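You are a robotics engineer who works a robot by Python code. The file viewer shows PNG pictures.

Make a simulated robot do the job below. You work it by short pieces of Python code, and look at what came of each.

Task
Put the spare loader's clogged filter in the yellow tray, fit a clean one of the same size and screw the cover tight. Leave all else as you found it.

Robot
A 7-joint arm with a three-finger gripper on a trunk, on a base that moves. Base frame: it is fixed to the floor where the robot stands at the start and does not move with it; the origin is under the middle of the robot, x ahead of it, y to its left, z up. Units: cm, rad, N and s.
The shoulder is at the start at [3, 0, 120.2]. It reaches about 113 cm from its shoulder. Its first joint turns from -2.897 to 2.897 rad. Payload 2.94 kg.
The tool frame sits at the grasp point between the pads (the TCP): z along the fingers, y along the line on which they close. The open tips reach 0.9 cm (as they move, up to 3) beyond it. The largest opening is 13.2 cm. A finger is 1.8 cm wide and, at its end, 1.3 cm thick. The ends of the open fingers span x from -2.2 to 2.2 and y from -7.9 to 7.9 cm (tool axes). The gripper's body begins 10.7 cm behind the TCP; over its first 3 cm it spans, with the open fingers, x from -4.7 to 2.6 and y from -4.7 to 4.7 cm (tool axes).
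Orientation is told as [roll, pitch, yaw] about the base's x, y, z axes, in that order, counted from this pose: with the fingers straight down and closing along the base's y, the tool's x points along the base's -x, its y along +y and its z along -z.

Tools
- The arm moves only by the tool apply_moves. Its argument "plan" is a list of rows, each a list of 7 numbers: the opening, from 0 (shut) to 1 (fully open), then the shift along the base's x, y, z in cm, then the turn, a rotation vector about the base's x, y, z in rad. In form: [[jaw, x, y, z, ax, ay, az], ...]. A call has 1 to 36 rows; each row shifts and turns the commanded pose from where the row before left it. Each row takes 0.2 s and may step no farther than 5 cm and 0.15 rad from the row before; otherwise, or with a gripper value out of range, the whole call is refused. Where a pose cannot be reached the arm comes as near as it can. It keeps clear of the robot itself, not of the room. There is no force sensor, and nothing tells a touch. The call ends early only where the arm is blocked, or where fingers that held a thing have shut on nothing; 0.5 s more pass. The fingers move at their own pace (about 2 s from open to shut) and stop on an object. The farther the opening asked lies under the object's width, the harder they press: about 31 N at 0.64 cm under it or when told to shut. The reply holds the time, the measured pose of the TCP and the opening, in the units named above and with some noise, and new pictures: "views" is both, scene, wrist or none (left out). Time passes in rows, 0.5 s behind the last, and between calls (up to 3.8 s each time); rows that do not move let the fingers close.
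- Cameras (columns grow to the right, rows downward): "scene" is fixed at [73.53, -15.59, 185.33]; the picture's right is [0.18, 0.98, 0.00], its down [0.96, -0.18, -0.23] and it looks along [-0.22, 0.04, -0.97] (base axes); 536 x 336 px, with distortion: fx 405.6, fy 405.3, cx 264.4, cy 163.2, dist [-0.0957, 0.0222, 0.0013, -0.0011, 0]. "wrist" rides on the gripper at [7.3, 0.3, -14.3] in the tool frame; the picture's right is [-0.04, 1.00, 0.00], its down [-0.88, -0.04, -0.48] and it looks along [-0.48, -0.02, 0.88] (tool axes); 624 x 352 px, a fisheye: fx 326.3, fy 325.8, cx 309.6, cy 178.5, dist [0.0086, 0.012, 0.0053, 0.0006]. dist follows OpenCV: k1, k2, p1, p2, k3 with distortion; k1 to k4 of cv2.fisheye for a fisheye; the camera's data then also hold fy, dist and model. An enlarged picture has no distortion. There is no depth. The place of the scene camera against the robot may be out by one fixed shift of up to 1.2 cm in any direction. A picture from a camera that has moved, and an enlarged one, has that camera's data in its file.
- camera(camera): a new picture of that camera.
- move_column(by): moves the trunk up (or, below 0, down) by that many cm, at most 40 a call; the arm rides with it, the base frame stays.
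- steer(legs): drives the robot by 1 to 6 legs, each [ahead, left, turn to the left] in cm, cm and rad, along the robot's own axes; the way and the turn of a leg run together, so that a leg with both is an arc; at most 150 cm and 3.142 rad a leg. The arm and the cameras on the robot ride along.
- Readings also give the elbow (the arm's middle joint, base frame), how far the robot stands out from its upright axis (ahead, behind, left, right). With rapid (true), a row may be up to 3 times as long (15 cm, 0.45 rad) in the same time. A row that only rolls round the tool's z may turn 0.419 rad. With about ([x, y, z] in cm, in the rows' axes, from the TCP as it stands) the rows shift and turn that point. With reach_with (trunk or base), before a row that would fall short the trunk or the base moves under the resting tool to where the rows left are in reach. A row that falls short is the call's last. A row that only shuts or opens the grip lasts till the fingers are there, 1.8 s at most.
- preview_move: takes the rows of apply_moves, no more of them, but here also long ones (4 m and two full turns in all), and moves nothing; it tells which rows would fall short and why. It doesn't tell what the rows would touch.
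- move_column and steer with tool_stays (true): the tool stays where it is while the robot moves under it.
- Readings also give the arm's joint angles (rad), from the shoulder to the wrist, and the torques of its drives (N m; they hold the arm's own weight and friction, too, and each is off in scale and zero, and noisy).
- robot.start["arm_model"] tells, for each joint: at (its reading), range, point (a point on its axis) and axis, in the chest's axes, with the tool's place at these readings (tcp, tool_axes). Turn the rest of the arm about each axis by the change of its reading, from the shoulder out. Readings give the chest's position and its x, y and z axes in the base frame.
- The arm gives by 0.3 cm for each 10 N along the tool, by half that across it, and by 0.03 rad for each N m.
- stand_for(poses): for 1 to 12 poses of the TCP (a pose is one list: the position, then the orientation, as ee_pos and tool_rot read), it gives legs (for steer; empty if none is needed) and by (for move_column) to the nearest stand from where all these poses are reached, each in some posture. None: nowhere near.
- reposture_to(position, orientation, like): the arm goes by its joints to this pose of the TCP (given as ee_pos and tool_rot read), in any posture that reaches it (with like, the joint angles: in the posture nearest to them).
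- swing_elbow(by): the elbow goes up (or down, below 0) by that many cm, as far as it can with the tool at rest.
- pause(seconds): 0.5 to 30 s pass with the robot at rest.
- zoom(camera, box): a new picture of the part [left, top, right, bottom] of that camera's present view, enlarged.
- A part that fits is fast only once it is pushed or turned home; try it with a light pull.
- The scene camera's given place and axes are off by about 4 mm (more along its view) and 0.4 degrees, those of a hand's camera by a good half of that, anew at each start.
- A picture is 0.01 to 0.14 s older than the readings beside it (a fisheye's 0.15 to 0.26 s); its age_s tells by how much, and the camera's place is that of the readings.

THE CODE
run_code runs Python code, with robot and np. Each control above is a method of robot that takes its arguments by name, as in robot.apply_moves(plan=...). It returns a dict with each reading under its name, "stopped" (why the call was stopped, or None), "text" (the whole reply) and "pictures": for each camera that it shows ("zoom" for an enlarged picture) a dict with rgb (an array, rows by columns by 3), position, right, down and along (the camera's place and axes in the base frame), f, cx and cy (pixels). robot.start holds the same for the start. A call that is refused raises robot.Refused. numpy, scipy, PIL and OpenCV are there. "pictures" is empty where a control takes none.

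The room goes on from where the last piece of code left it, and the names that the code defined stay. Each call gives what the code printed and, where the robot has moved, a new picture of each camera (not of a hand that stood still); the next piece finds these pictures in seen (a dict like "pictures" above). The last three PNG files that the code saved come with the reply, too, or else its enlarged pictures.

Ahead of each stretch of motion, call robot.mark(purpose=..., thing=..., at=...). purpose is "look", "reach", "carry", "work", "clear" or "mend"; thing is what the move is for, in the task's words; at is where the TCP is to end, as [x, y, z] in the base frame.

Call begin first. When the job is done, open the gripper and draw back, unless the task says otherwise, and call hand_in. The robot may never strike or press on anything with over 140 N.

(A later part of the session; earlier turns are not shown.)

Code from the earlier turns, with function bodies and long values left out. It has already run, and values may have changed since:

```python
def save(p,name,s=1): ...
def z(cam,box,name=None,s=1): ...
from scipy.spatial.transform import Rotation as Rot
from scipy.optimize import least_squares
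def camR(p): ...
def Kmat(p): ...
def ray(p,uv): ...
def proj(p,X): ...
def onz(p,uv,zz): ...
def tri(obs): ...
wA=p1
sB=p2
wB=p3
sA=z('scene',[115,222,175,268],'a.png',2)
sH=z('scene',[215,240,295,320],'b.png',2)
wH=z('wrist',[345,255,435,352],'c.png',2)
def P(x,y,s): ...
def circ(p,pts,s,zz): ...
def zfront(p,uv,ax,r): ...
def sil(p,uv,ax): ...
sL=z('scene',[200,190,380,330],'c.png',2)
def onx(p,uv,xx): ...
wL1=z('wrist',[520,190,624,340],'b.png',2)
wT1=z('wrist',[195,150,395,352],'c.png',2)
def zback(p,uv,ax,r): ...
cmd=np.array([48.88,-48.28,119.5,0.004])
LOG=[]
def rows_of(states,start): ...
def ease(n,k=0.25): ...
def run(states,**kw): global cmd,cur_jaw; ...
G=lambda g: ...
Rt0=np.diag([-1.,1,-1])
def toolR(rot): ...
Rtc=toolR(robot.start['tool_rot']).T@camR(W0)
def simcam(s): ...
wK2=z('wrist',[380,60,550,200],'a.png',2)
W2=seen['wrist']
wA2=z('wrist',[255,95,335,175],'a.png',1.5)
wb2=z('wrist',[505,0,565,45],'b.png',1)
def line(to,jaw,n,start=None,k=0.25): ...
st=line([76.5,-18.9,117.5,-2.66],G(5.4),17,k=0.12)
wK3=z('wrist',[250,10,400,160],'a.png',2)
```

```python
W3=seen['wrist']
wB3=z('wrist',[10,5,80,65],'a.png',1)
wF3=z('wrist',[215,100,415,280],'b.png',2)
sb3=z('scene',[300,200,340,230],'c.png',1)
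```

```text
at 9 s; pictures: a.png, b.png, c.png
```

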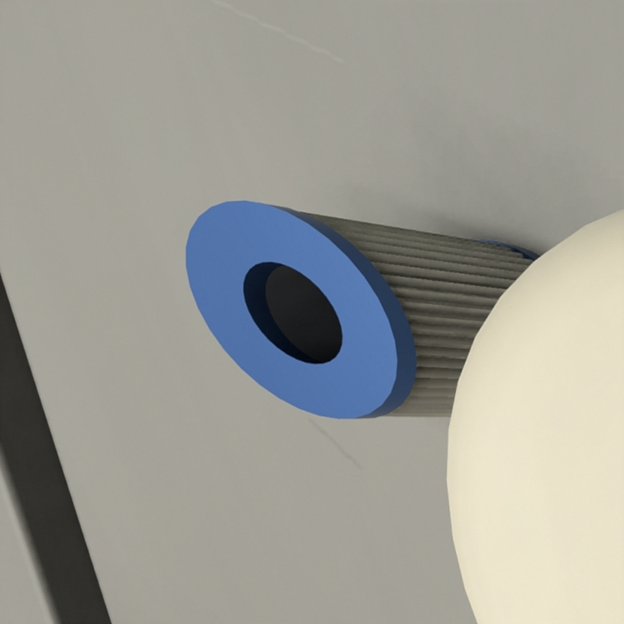

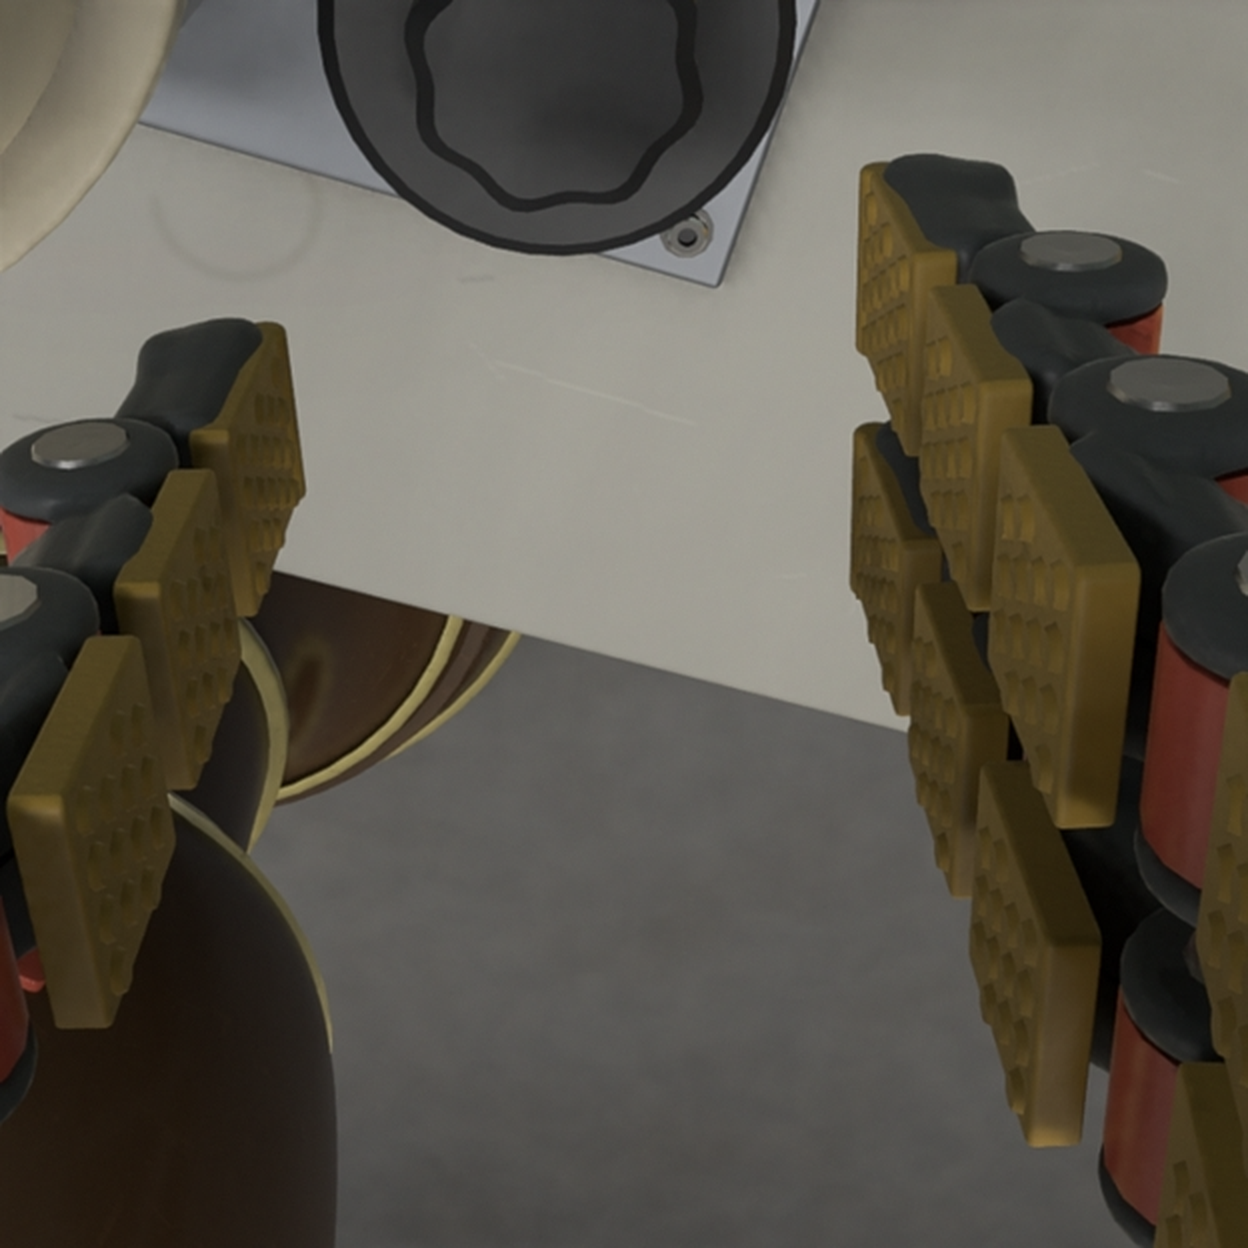

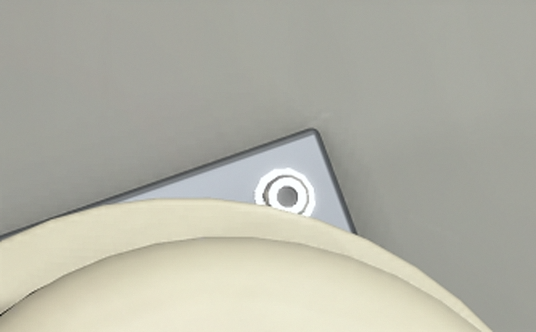

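```python
k3=np.mean([(487,626),(385,637),(290,745),(305,868),(415,949),(530,937),(614,828),(603,708)],0)
OBS=[('S',sA,P(439,343,2),'A'),('S',sB,P(601,323,2),'B'),('S',sH,P(283,97,2),'b1'),('S',sH,P(436,589,2),'b2'),('S',sb3,(287,196),'b3'),('S',sH,P(513,308,2),'K'),
 (0,wA,P(451,683,1.5),'A'),(0,wB,P(201,245,1.5),'B'),(0,wH,P(248,242,2),'b1'),(0,wH,P(329,732,2),'b2'),
 (1,wT1,P(992,335,2),'A'),(1,wL1,P(1087,102,2),'B'),
 (2,wA2,P(455,622,1.5),'A'),(2,wK2,P(196,503,2),'b1'),(2,wK2,P(427,891,2),'b2'),(2,wb2,(295,290),'b3'),(2,wK2,P(912,868,2),'K'),
 (3,wK3,P(617,995,2),'b1'),(3,wK3,P(885,206,2),'b2'),(3,wB3,(293,313),'B')]
kk=onz(wK3,[P(*q,2) for q in [(487,626),(385,637),(290,745),(305,868),(415,949),(530,937),(614,828),(603,708)]],105.3)
OBS.append((3,wK3,proj(wK3,kk.mean(0)),'K'))
print(kk.mean(0),np.degrees(np.arctan2(*(kk-kk.mean(0))[:,:2].T[::-1]))%45)
r3=LOG[-1][1]
R3=toolR(r3['tool_rot']);print('cam in tool',R3.T@(W3['position']-np.array(r3['ee_pos'])),R3.T@camR(W3))
R2=toolR(LOG[0][1]['tool_rot']);print('cam in tool',R2.T@(W2['position']-np.array(LOG[0][1]['ee_pos'])))
ptc=np.array([7.3,0.28,-14.3]); Rtc=Rot.from_matrix([R3.T@camR(W3),R2.T@camR(W2),Rtc]).mean().as_matrix()
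FP=[((286,325),0,1,-1),((305,492),0,-1,-1),((861,166),1.3,1,1),((856,345),1.3,-1,1),((854,430),-1.3,1,1),((850,585),-1.3,-1,1)]
def corr(p,e,n=np.zeros(6)):
    R=camR(p);q=dict(p);Rn=Rot.from_rotvec(n[3:]).as_matrix()@R@Rot.from_rotvec(e[3:]).as_matrix()
    q.update(position=p['position']+R@e[:3]+n[:3],right=Rn[:,0],down=Rn[:,1],along=Rn[:,2]);return q
def intool(p,e):
    q=dict(p);q.update(position=ptc,right=Rtc[:,0],down=Rtc[:,1],along=Rtc[:,2]);return corr(q,e)
def BA():
    global EW,ES,LM,NP
    names=sorted({o[3] for o in OBS});views=sorted({o[0] for o in OBS if o[0]!='S'})
    L0=[tri([(o[1],o[2]) for o in OBS if o[3]==n])[0] for n in names]
    x0=np.r_[np.zeros(12),[.9,2.9,5.35],np.zeros(6*len(views)),np.ravel(L0)]
    def f(x):
        ew,es,(w,zt,g)=x[:6],x[6:12],x[12:15];n=x[15:15+6*len(views)].reshape(-1,6);L=x[15+6*len(views):].reshape(-1,3)
        res=[ew/np.r_[[.2]*3,[.004]*3],es/np.r_[[.8]*3,[.007]*3],[(w-.9)/.05,(zt-2.9)/.15,(g-5.35)/.1],(n/np.r_[[.1]*3,[.002]*3]).ravel()]
        for v,p,uv,nm in OBS:
            q=corr(p,es) if v=='S' else corr(p,ew,n[views.index(v)])
            res.append((proj(q,L[names.index(nm)])-uv)/p['f']/(0.0004 if v=='S' else 0.001))
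        q=intool(wF3,ew)
        for uv,c,sw,sy in FP: res.append((proj(q,[c+sw*w,sy*g/2,zt])-P(*uv,2))/q['f']/0.003)
        b=[L[names.index(k)][2] for k in('b1','b2','b3')];res.append([(b[0]-b[1])/.02,(b[0]-b[2])/.02])
        return np.concatenate(res)
    s=least_squares(f,x0,x_scale='jac');x=s.x;sd=np.sqrt(np.diag(np.linalg.inv(s.jac.T@s.jac)))
    EW,ES=x[:6],x[6:12];NP=dict(zip(views,x[15:15+6*len(views)].reshape(-1,6)));LM=dict(zip(names,x[15+6*len(views):].reshape(-1,3)))
    print('cost',s.cost,'EW',EW[:3],EW[3:]*1000,'ES',ES[:3],ES[3:]*1000,x[12:15]);print(LM);print({k:np.r_[v[:3],v[3:]*1000] for k,v in NP.items()});print(sd[15+6*len(views):])
BA()
print('knob in tool',onz(intool(wK3,EW),OBS[-1][2],117.6-LM['K'][2]))
```

```text
[ 76.87 -18.54 105.3 ] [13.47  4.11  9.9   7.97 11.31  7.45 12.02  9.1 ]
cam in tool [  7.21   0.29 -14.3 ] [[-0.05 -0.88 -0.48]
 [ 1.   -0.04 -0.02]
 [ 0.   -0.48  0.88]]
cam in tool [  7.62   0.25 -14.38]
cost 5.716046979937262 EW [ 0.18 -0.21  0.15] [ 3.28 -0.56  3.05] ES [ 0.02  0.09 -0.38] [-1.1   0.08 -1.41] [0.88 2.78 5.38]
{'A': array([ 66.52, -42.19,  96.73]), 'B': array([69.92, 18.88, 94.17]), 'K': array([ 77.04, -18.59, 104.95]), 'b1': array([ 70.7 , -24.82,  87.62]), 'b2': array([ 84.89, -22.68,  87.62]), 'b3': array([67.03, -0.24, 87.62])}
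{0: array([-0.01, -0.  ,  0.02,  0.32, -0.01,  0.06]), 1: array([ 0.06, -0.04, -0.01, -1.49, -0.77, -1.26]), 2: array([-0.01, -0.01, -0.06,  0.69,  1.04, -0.65]), 3: array([-0.04,  0.05,  0.05, -0.43,  0.21,  0.38])}
[0.09 0.08 0.19 0.15 0.22 0.22 0.1  0.09 0.17 0.09 0.09 0.22 0.13 0.11
 0.22 0.12 0.16 0.22]
knob in tool [ 0.66 -0.29 12.65]
at 9 s; pictures: none, as the robot has not moved
```

```python
r=run(line([76.9,-18.35,108.7,-2.60],G(5.4),6))
wK4=z('wrist',[215,45,405,225],'a.png',2)
def tcp_of(p):
    R=camR(p)@Rtc.T;return p['position']-R@ptc, Rot.from_matrix(R@Rt0).as_euler('xyz').round(4).tolist()
print(tcp_of(wK4))
```

```text
stopped None | cmd [ 76.9  -18.35 108.7   -2.6 ] | ee [77.24, -18.59, 108.76] [0.0, -0.001, -2.597] gap 5.35 
 q [0.07, 0.211, 0.382, 1.646, 0.0, 0.897, 2.534] tau [-0.41, -25.98, -22.99, -11.08, -0.02, 0.34, -0.22] chest [18.66, -15.17, 120.12]
(array([ 77.22, -18.82, 108.81]), [-0.0001, -0.001, -2.5953])
at 11 s; pictures: scene, wrist, a.png
```

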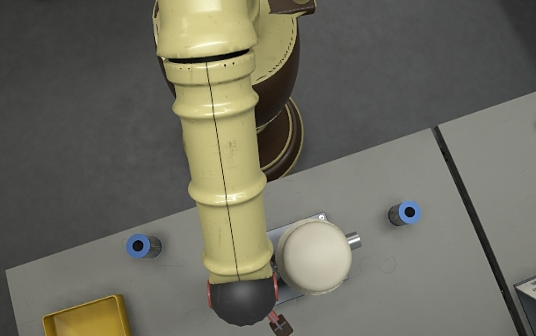

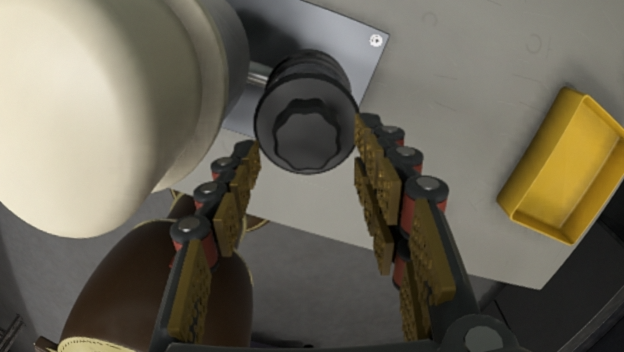

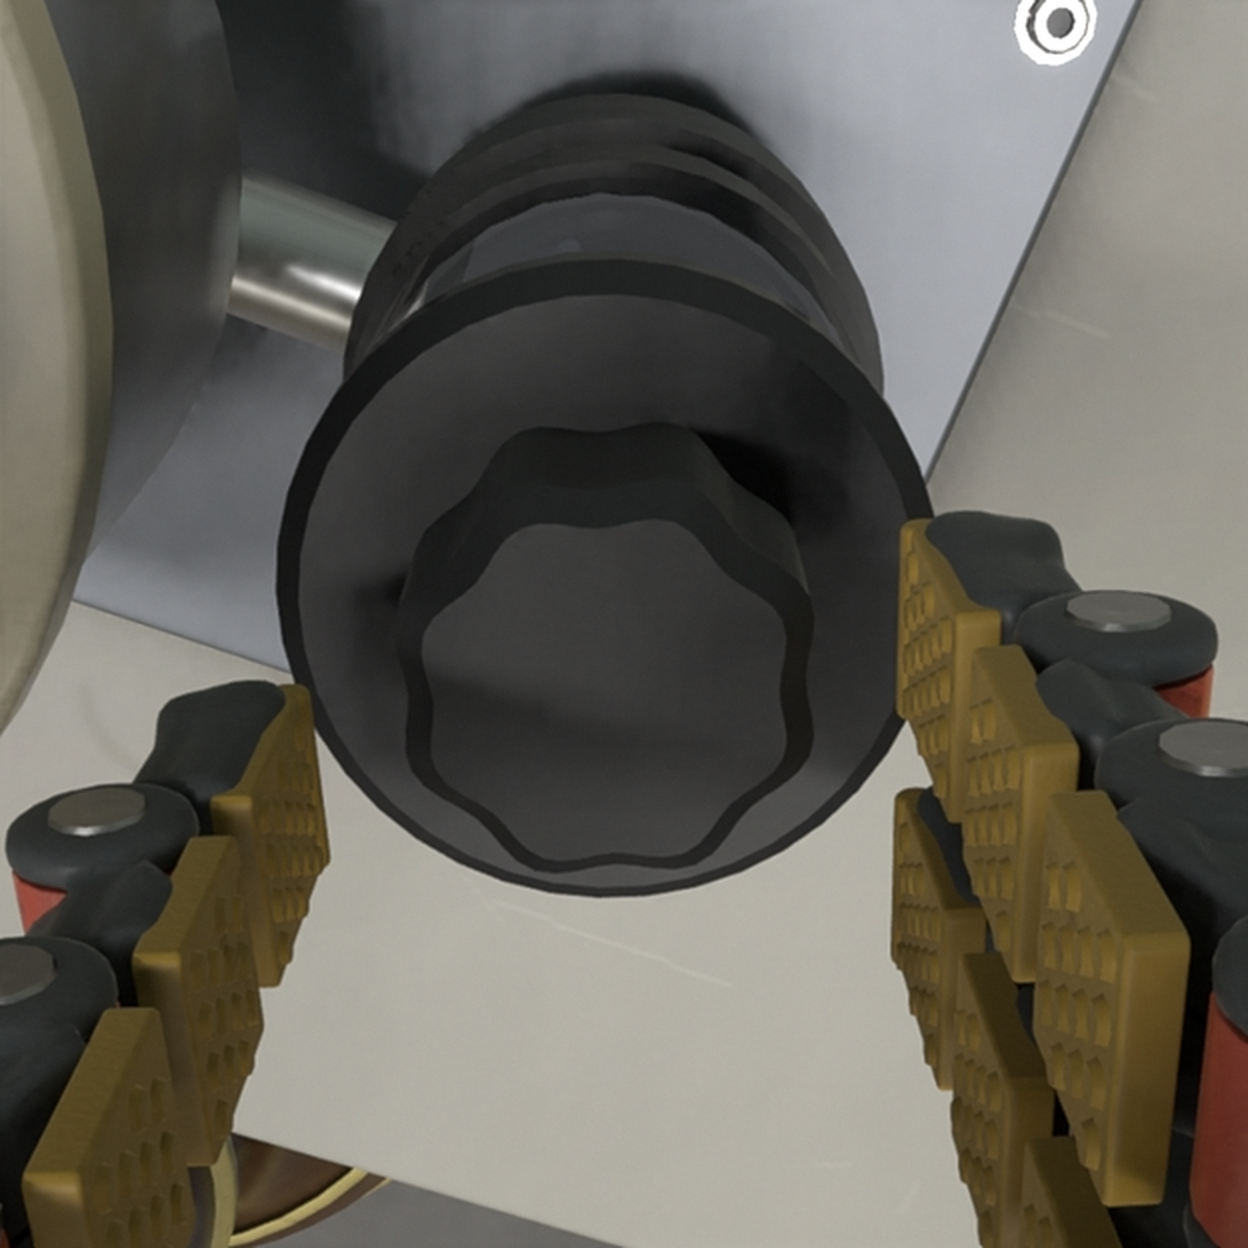

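```python
pts4=[(660,519),(533,523),(421,650),(433,768),(552,859),(668,856),(784,755),(786,635)]
kk=onz(wK4,[P(*q,2) for q in pts4],105.0)
OBS+=[(4,wK4,proj(wK4,kk.mean(0)),'K'),(4,wK4,P(1059,22,2),'b2')]
BA()
lid4=[(299,590),(345,430),(460,325),(605,293),(750,328),(860,420),(908,520),(350,755),(480,862),(605,887),(740,858),(860,752)]
lid3=[(178,720),(235,555),(450,445),(660,540),(731,715),(680,880),(455,1003),(235,890)]
lid2=[(648,860),(690,755),(780,677),(880,650),(980,690)]
for zz in (102.4,102.7,103.0):
    print(zz,circ(corr(wK4,EW,NP[4]),lid4,2,zz),circ(corr(wK3,EW,NP[3]),lid3,2,zz),circ(corr(wK2,EW,NP[2]),lid2,2,zz))
q=intool(wK4,EW)
for d in (3.6,3.8,4.0): 
    kt=onz(q,[P(*a,2) for a in pts4],d);print(kt.mean(0),(np.degrees(np.arctan2(*(kt-kt.mean(0))[:,:2].T[::-1]))%45).mean())
for d in (5.8,6.0,6.2): print(d,circ(q,lid4,2,d))
```

```text
cost 8.654418059830604 EW [ 0.19 -0.2   0.18] [ 3.8  -1.37  4.21] ES [ 0.01  0.2  -0.45] [-1.03  0.45  0.08] [0.88 2.77 5.37]
{'A': array([ 66.57, -42.26,  96.61]), 'B': array([70.08, 18.93, 94.02]), 'K': array([ 77.16, -18.63, 104.84]), 'b1': array([ 70.8 , -24.87,  87.47]), 'b2': array([ 85.02, -22.75,  87.47]), 'b3': array([67.16, -0.23, 87.47])}
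{0: array([-0.02,  0.  ,  0.01,  0.3 ,  0.14,  0.11]), 1: array([ 0.06, -0.06, -0.02, -1.8 , -0.69, -1.46]), 2: array([ 0.02, -0.03, -0.08,  0.33,  0.8 , -0.85]), 3: array([ 0.07,  0.02,  0.01, -0.76, -0.42,  0.28]), 4: array([-0.13,  0.08,  0.07,  0.42,  0.55, -0.25])}
[0.08 0.07 0.18 0.14 0.19 0.2  0.08 0.07 0.16 0.08 0.08 0.2  0.1  0.09
 0.2  0.1  0.13 0.2 ]
102.4 (array([ 77.21, -18.61]), np.float64(6.75)) (array([ 77.15, -18.62]), np.float64(6.73)) (array([ 77.09, -18.7 ]), np.float64(6.68))
102.7 (array([ 77.3 , -18.56]), np.float64(6.65)) (array([ 77.22, -18.59]), np.float64(6.66)) (array([ 76.86, -18.84]), np.float64(6.62))
103.0 (array([ 77.4 , -18.51]), np.float64(6.55)) (array([ 77.28, -18.57]), np.float64(6.59)) (array([ 76.64, -18.98]), np.float64(6.55))
[ 0.31 -0.03  3.6 ] 23.181225640161898
[ 0.23 -0.03  3.8 ] 23.181225640161898
[ 0.15 -0.04  4.  ] 23.181225640161898
5.8 (array([ 0.42, -0.03]), np.float64(6.53))
6.0 (array([ 0.35, -0.03]), np.float64(6.59))
6.2 (array([ 0.28, -0.04]), np.float64(6.66))
at 11 s; pictures: none, as the robot has not moved
```

```python
st=line([77.03,-18.24,105.6,-2.60],G(5.4),4)
st+=[st[-1][:4]+[0.0]]
r=run(st)
wK5=z('wrist',[215,45,405,225],'a.png',2);print(tcp_of(wK5))
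```

```text
stopped None | cmd [ 77.03 -18.24 105.6   -2.6 ] | ee [77.3, -18.43, 105.82] [0.003, -0.004, -2.599] gap 3.93 
 q [0.063, 0.237, 0.41, 1.651, -0.005, 0.84, 2.545] tau [-1.71, -25.98, -21.44, -9.49, 0.62, 0.76, -0.32] chest [18.78, -15.05, 120.27]
(array([ 77.3 , -18.38, 105.85]), [0.0027, -0.0034, -2.5972])
at 13 s; pictures: scene, wrist, a.png
```

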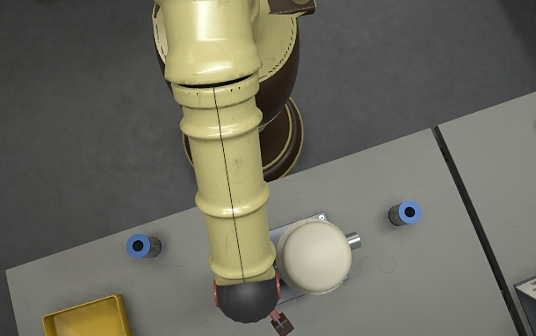

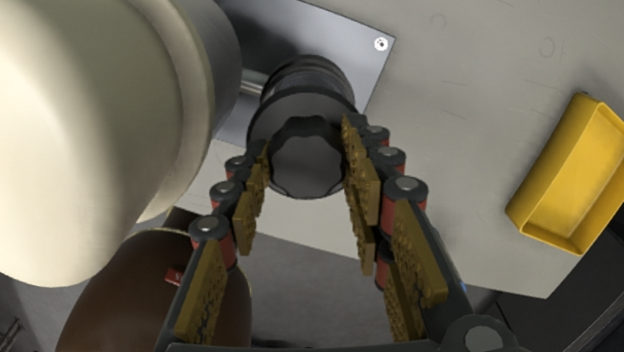

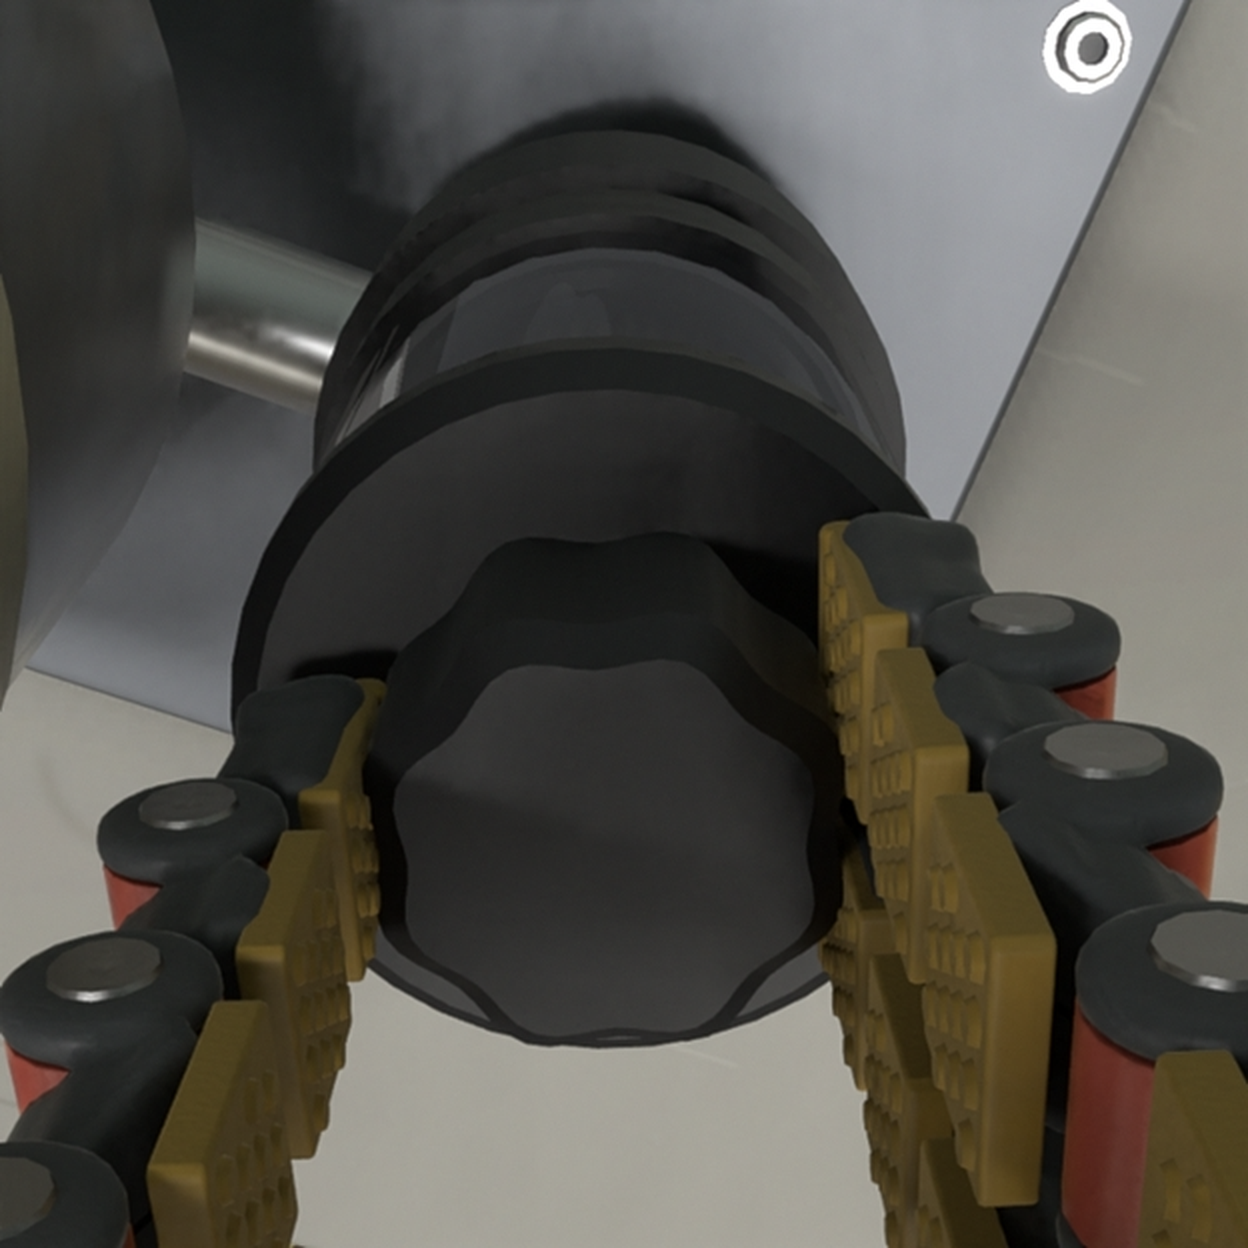

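```python
HX,HY=77.03,-18.24
robot.mark(purpose='work',thing="the spare loader's cover",at=[77.3,-18.5,106.2])
r=run(line([HX,HY,105.7,-1.0],0.0,12,k=0.1))
wK6=z('wrist',[215,45,405,225],'a.png',2);print(tcp_of(wK6))
```

```text
stopped None | cmd [ 77.03 -18.24 105.7   -1.  ] | ee [77.24, -18.57, 105.88] [0.002, -0.002, -0.996] gap 3.93 
 q [0.065, 0.23, 0.419, 1.649, 0.0, 0.838, 0.935] tau [-2.06, -25.81, -21.69, -10.68, 0.36, -0.08, -0.15] chest [18.59, -15.12, 120.23]
(array([ 77.13, -18.43, 105.96]), [0.0015, -0.0015, -0.9942])
at 16 s; pictures: scene, wrist, a.png
```

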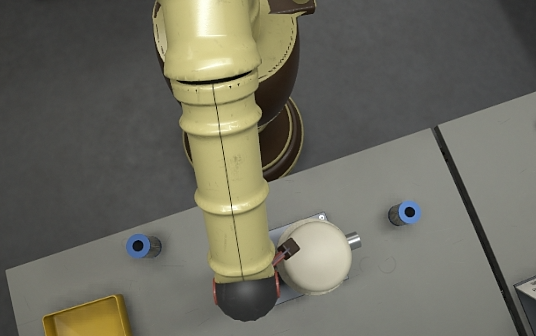

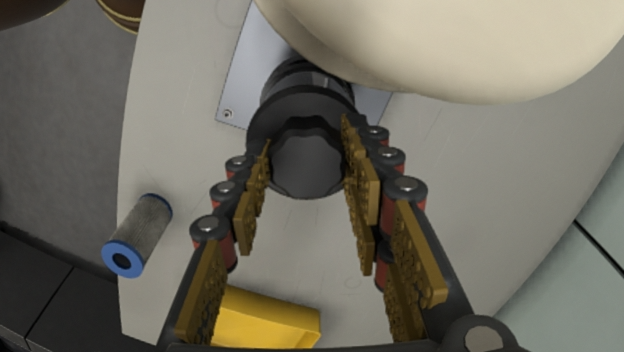

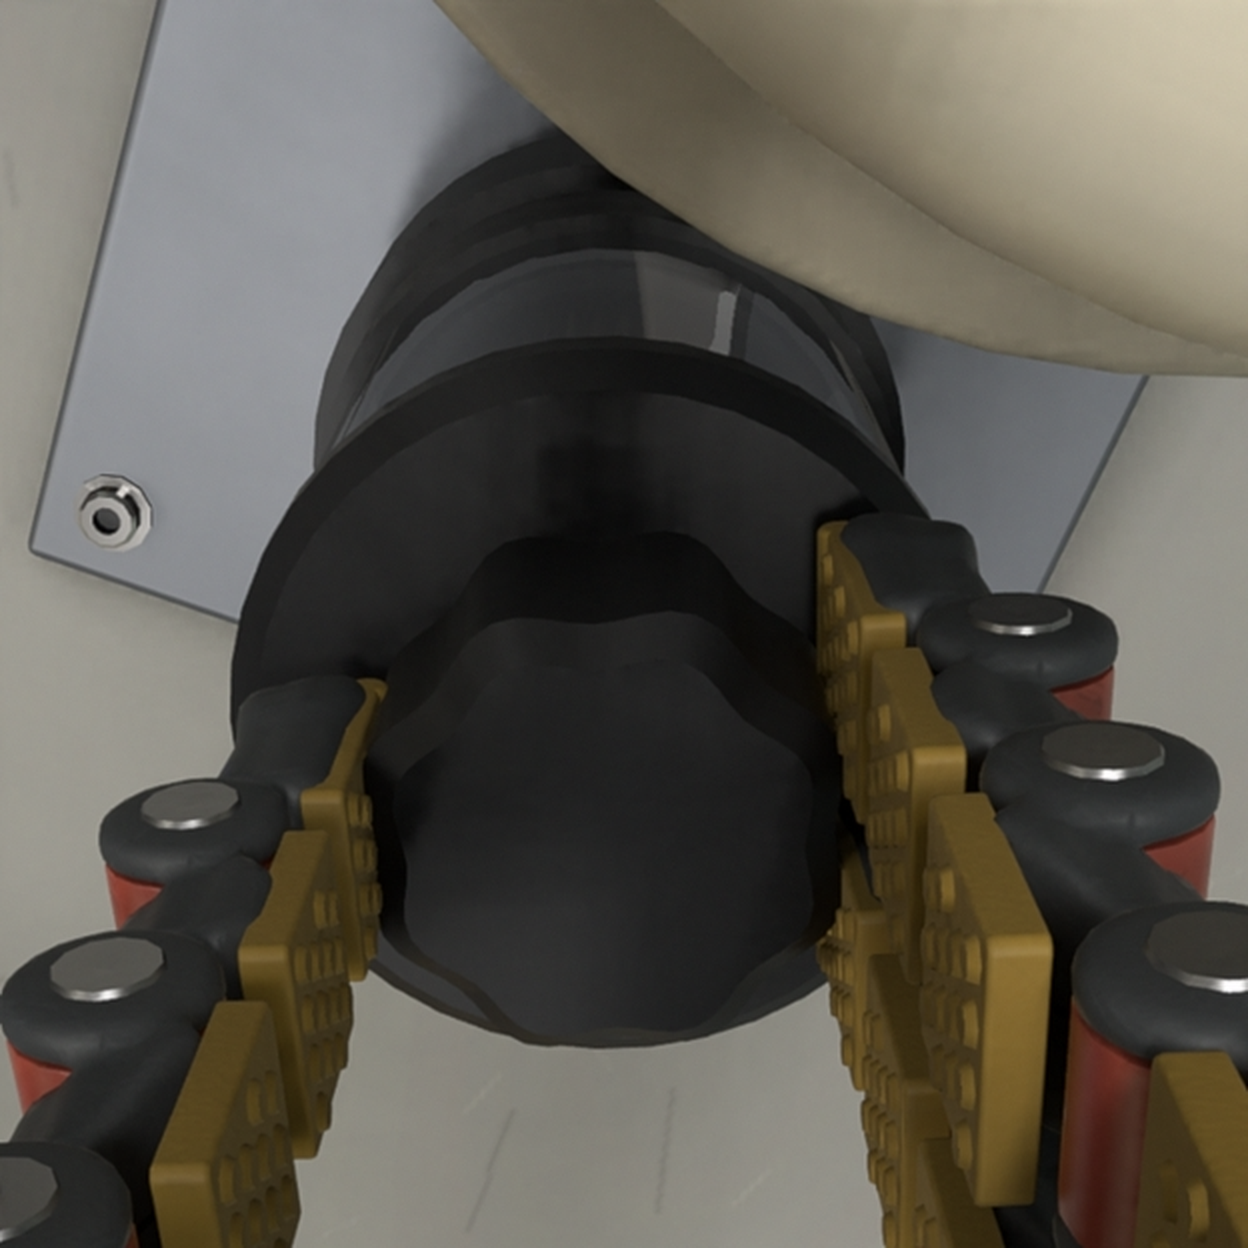

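```python
HY=-18.20
r=run(line([HX,HY,106.1,2.85],0.0,28,k=0.06))
wK7=z('wrist',[215,45,405,225],'a.png',2);print(tcp_of(wK7))
```

```text
stopped None | cmd [ 77.03 -18.2  106.1    2.85] | ee [77.44, -18.52, 106.04] [0.003, 0.003, 2.849] gap 3.93 
 q [0.065, 0.22, 0.433, 1.635, -0.003, 0.85, -2.904] tau [-3.36, -25.17, -20.69, -8.24, 1.02, 1.33, -0.21] chest [18.78, -15.14, 120.14]
(array([ 77.35, -18.65, 106.13]), [0.002, 0.0021, 2.8498])
at 22 s; pictures: scene, wrist, a.png
```

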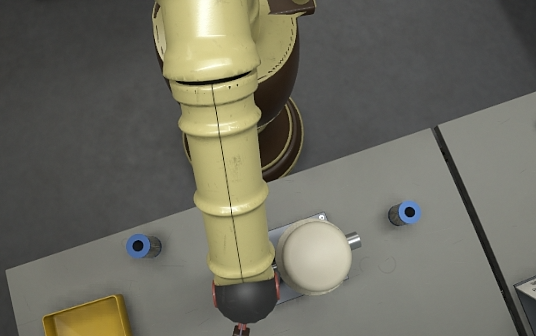

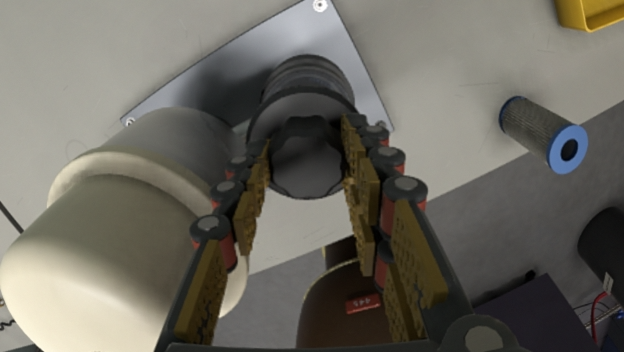

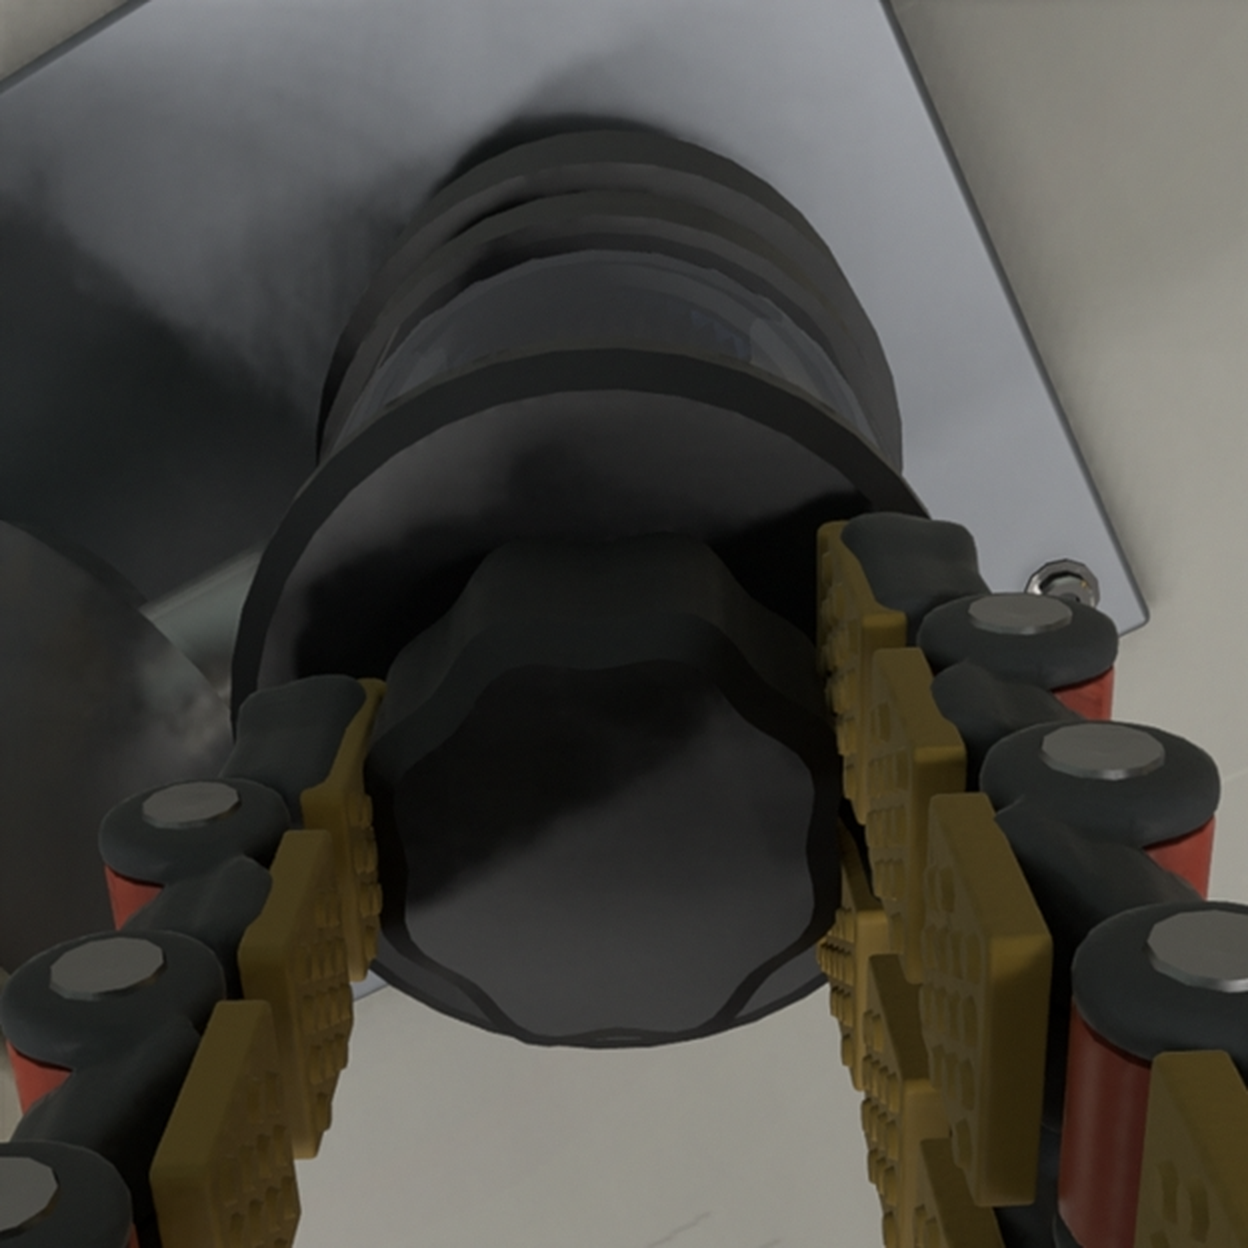

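```python
r=run(line([HX,HY,106.6,2.85],0.0,2))
wK8=z('wrist',[215,45,405,225],'a.png',2);print(tcp_of(wK8))
```

```text
stopped None | cmd [ 77.03 -18.2  106.6    2.85] | ee [77.44, -18.53, 106.05] [0.003, 0.003, 2.851] gap 3.93 
 q [0.066, 0.216, 0.433, 1.639, -0.003, 0.848, -2.909] tau [-1.91, -30.42, -23.93, -10.04, 0.58, 1.84, -0.24] chest [19.0, -15.15, 120.08]
(array([ 77.35, -18.65, 106.13]), [0.0018, 0.0021, 2.853])
at 23 s; pictures: scene, wrist, a.png
```

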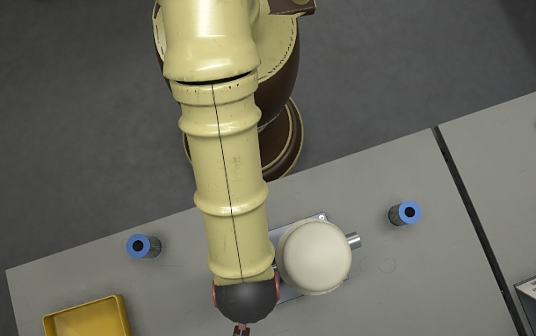

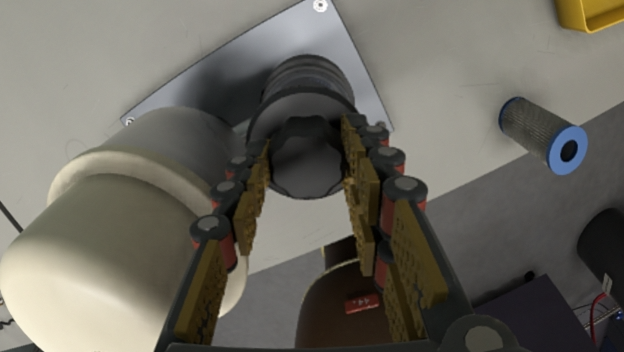

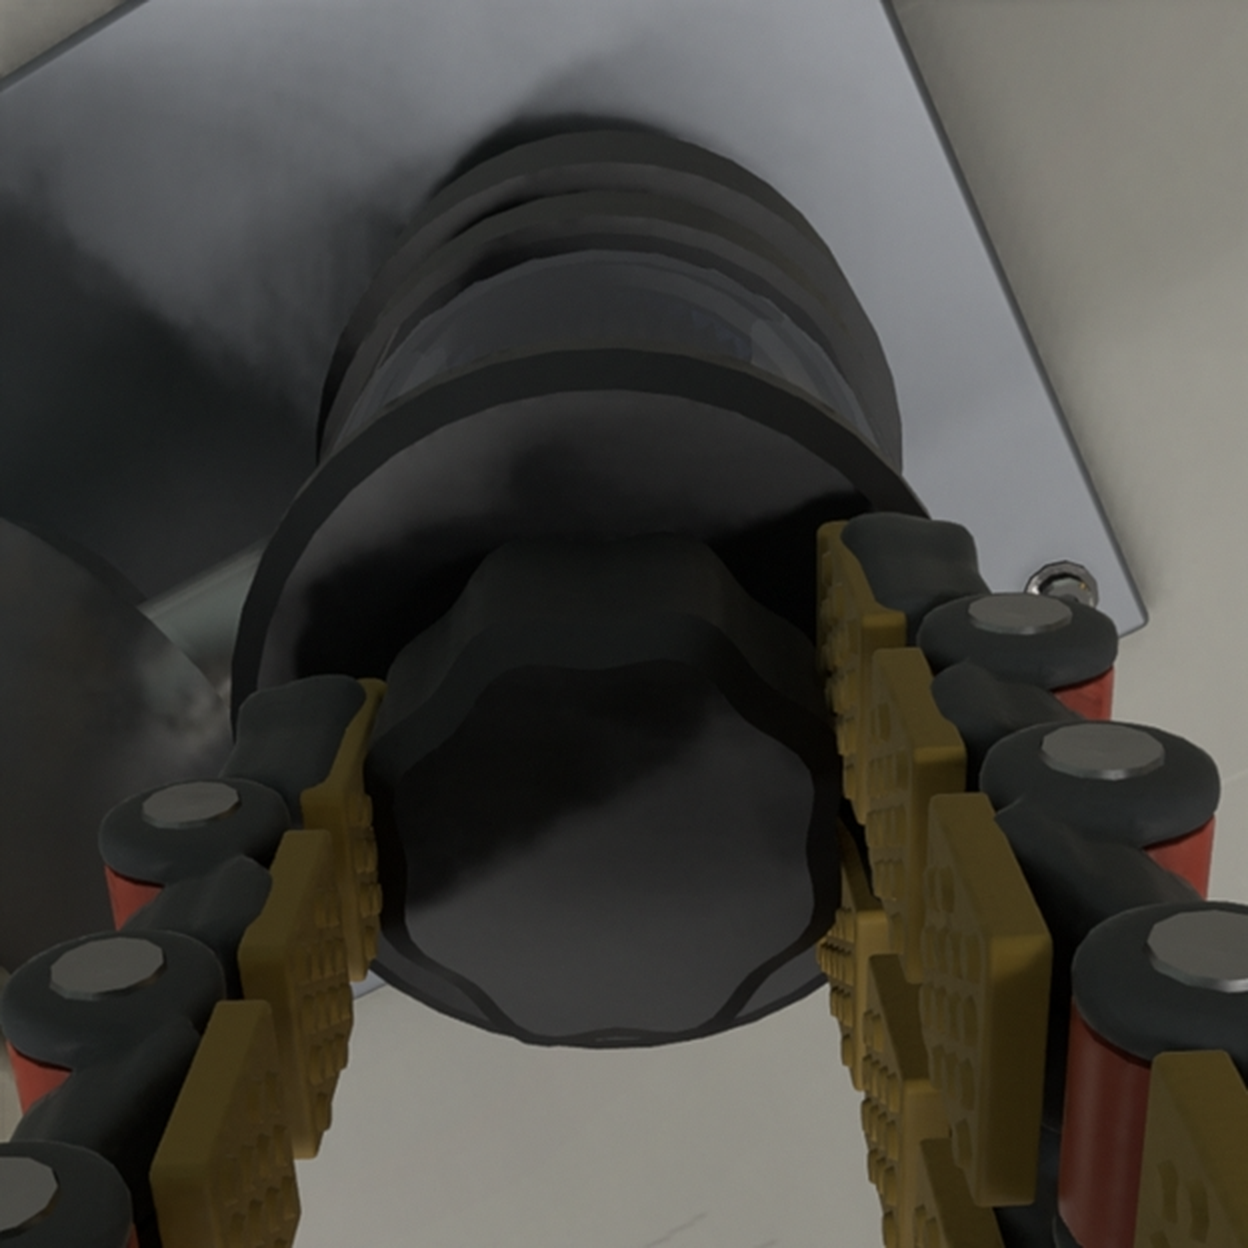

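```python
r6=[(435,0),(640,193),(850,308),(1050,362),(1240,376)]
r4=[(50,60),(112,330),(75,600),(10,720)]
rL=[(520,380),(700,344),(830,385),(879,450),(240,690),(340,750)]
for zz in (105.0,105.5,106,106.5):
    X=np.r_[onz(corr(wK6,EW),[P(*a,2) for a in r6],zz),onz(corr(wK4,EW,NP[4]),[P(*a,2) for a in r4],zz)][:,:2]
    print(zz,circ(corr(wK6,EW),r6,2,zz),circ(corr(wK4,EW,NP[4]),r4,2,zz),circ(corr(wL1,EW,NP[1]),rL,2,zz),circ(corr(sL,ES),[(463,320),(630,130),(640,494)],2,zz))
    print(np.linalg.norm(X-LM['K'][:2],axis=1))
q=intool(wK5,EW)
for a,xx in [((1120,640),2.1),((1222,785),2.1),((98,835),0.8)]: print(onx(q,P(*a,2),xx))
pts5=[(668,659),(530,664),(395,808),(411,938),(550,1037),(676,1033),(810,925),(812,792)]
for d in (0.8,0.9,1.0): print(onz(q,[P(*a,2) for a in pts5],d).mean(0))
```

```text
105.0 (array([75.21, -6.13]), np.float64(15.23)) (array([75.47, -7.18]), np.float64(13.03)) (array([76.55, -4.72]), np.float64(15.19)) (array([75.34, -6.22]), np.float64(14.92))
[6.83 5.49 5.04 5.47 6.41 7.43 5.66 5.14 5.83]
105.5 (array([75.15, -6.33]), np.float64(14.72)) (array([75.7, -7.4]), np.float64(12.67)) (array([75.94, -5.48]), np.float64(14.92)) (array([75.33, -6.28]), np.float64(14.83))
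[6.85 5.56 5.11 5.5  6.37 7.38 5.63 5.04 5.66]
106 (array([75.1 , -6.52]), np.float64(14.21)) (array([75.93, -7.63]), np.float64(12.3)) (array([75.33, -6.23]), np.float64(14.66)) (array([75.32, -6.34]), np.float64(14.73))
[6.87 5.63 5.18 5.52 6.33 7.33 5.61 4.95 5.5 ]
106.5 (array([75.04, -6.72]), np.float64(13.7)) (array([76.16, -7.86]), np.float64(11.94)) (array([74.72, -6.99]), np.float64(14.39)) (array([75.31, -6.4 ]), np.float64(14.64))
[6.9  5.7  5.25 5.55 6.3  7.28 5.59 4.87 5.35]
[ 2.1   3.94 -0.16]
[ 2.1   3.99 -2.78]
[ 0.8 -4.  -0. ]
[-0.04 -0.01  0.8 ]
[-0.09 -0.02  0.9 ]
[-0.14 -0.02  1.  ]
at 23 s; pictures: none, as the robot has not moved
```

```python
robot.mark(purpose='reach',thing="the spare loader's cover",at=[77.3,-18.5,106.3])
st=[[HX,HY,106.2,2.85,G(5.05)]]*4
st+=line([HX,HY,106.2,2.85-np.pi],G(5.05),10,st[-1],k=0.2)
print(np.abs(np.array(rows_of(st,cmd))).max(0))
r=run(st)
wK9=z('wrist',[215,45,405,225],'a.png',2);print(tcp_of(wK9))
```

```text
[0.38 0.   0.   0.4  0.   0.   0.37]
stopped None | cmd [ 77.03 -18.2  106.2   -0.29] | ee [77.24, -18.33, 106.21] [0.003, 0.005, -0.297] gap 5.07 
 q [0.068, 0.216, 0.443, 1.623, 0.007, 0.859, 0.23] tau [0.12, -26.47, -22.74, -10.5, 0.21, 0.35, -0.25] chest [18.69, -15.18, 120.05]
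(array([ 77.25, -18.25, 106.2 ]), [0.003, 0.0052, -0.2949])
at 26 s; pictures: scene, wrist, a.png
```

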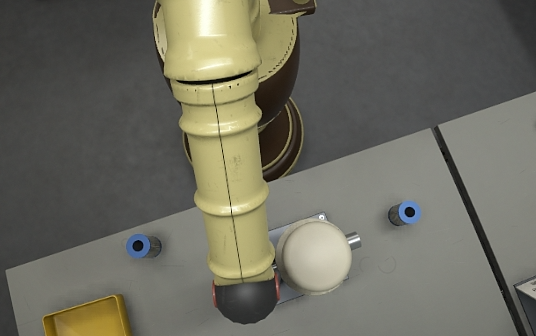

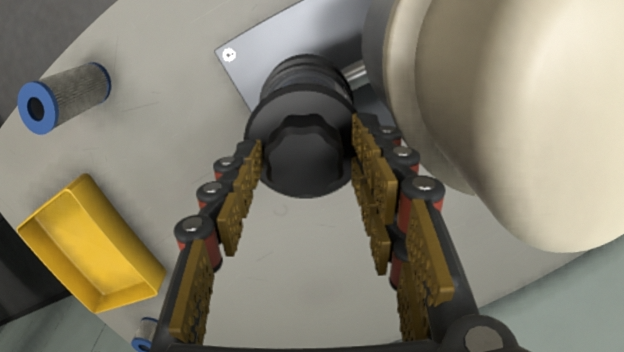

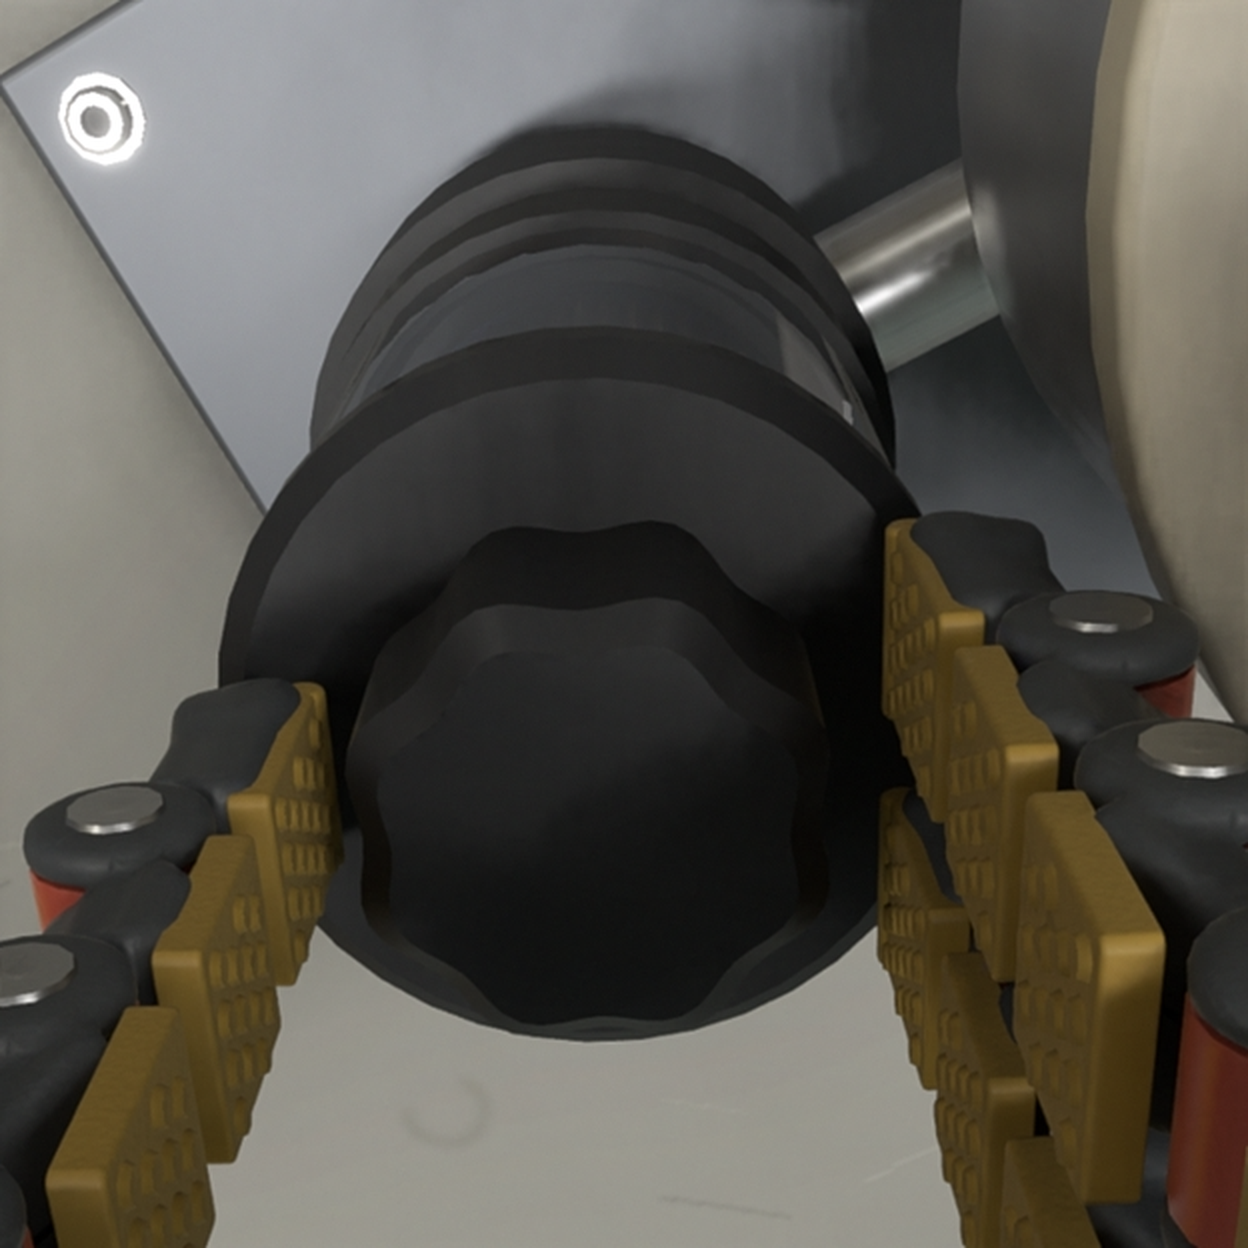

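```python
HX,HY=76.98,-18.31
robot.mark(purpose='work',thing="the spare loader's cover",at=[77.3,-18.5,106.7])
y0=2.85-np.pi
st=[[HX,HY,106.15,y0,0.0]]*2
st+=line([HX,HY,106.7,1.72],0.0,15,st[-1],k=0.1)
print(np.abs(np.array(rows_of(st,cmd))).max(0))
r=run(st)
wK10=z('wrist',[215,45,405,225],'a.png',2);print(tcp_of(wK10))
```

```text
[0.   0.05 0.11 0.05 0.   0.   0.14]
stopped None | cmd [ 76.98 -18.31 106.7    1.72] | ee [77.3, -18.55, 106.33] [0.004, -0.001, 1.716] gap 3.96 
 q [0.07, 0.204, 0.452, 1.627, 0.003, 0.857, -1.782] tau [1.3, -31.53, -26.14, -11.96, -0.3, 1.56, -0.28] chest [18.99, -15.09, 120.08]
(array([ 77.11, -18.46, 106.32]), [0.0028, -0.0027, 1.7172])
at 30 s; pictures: scene, wrist, a.png
```

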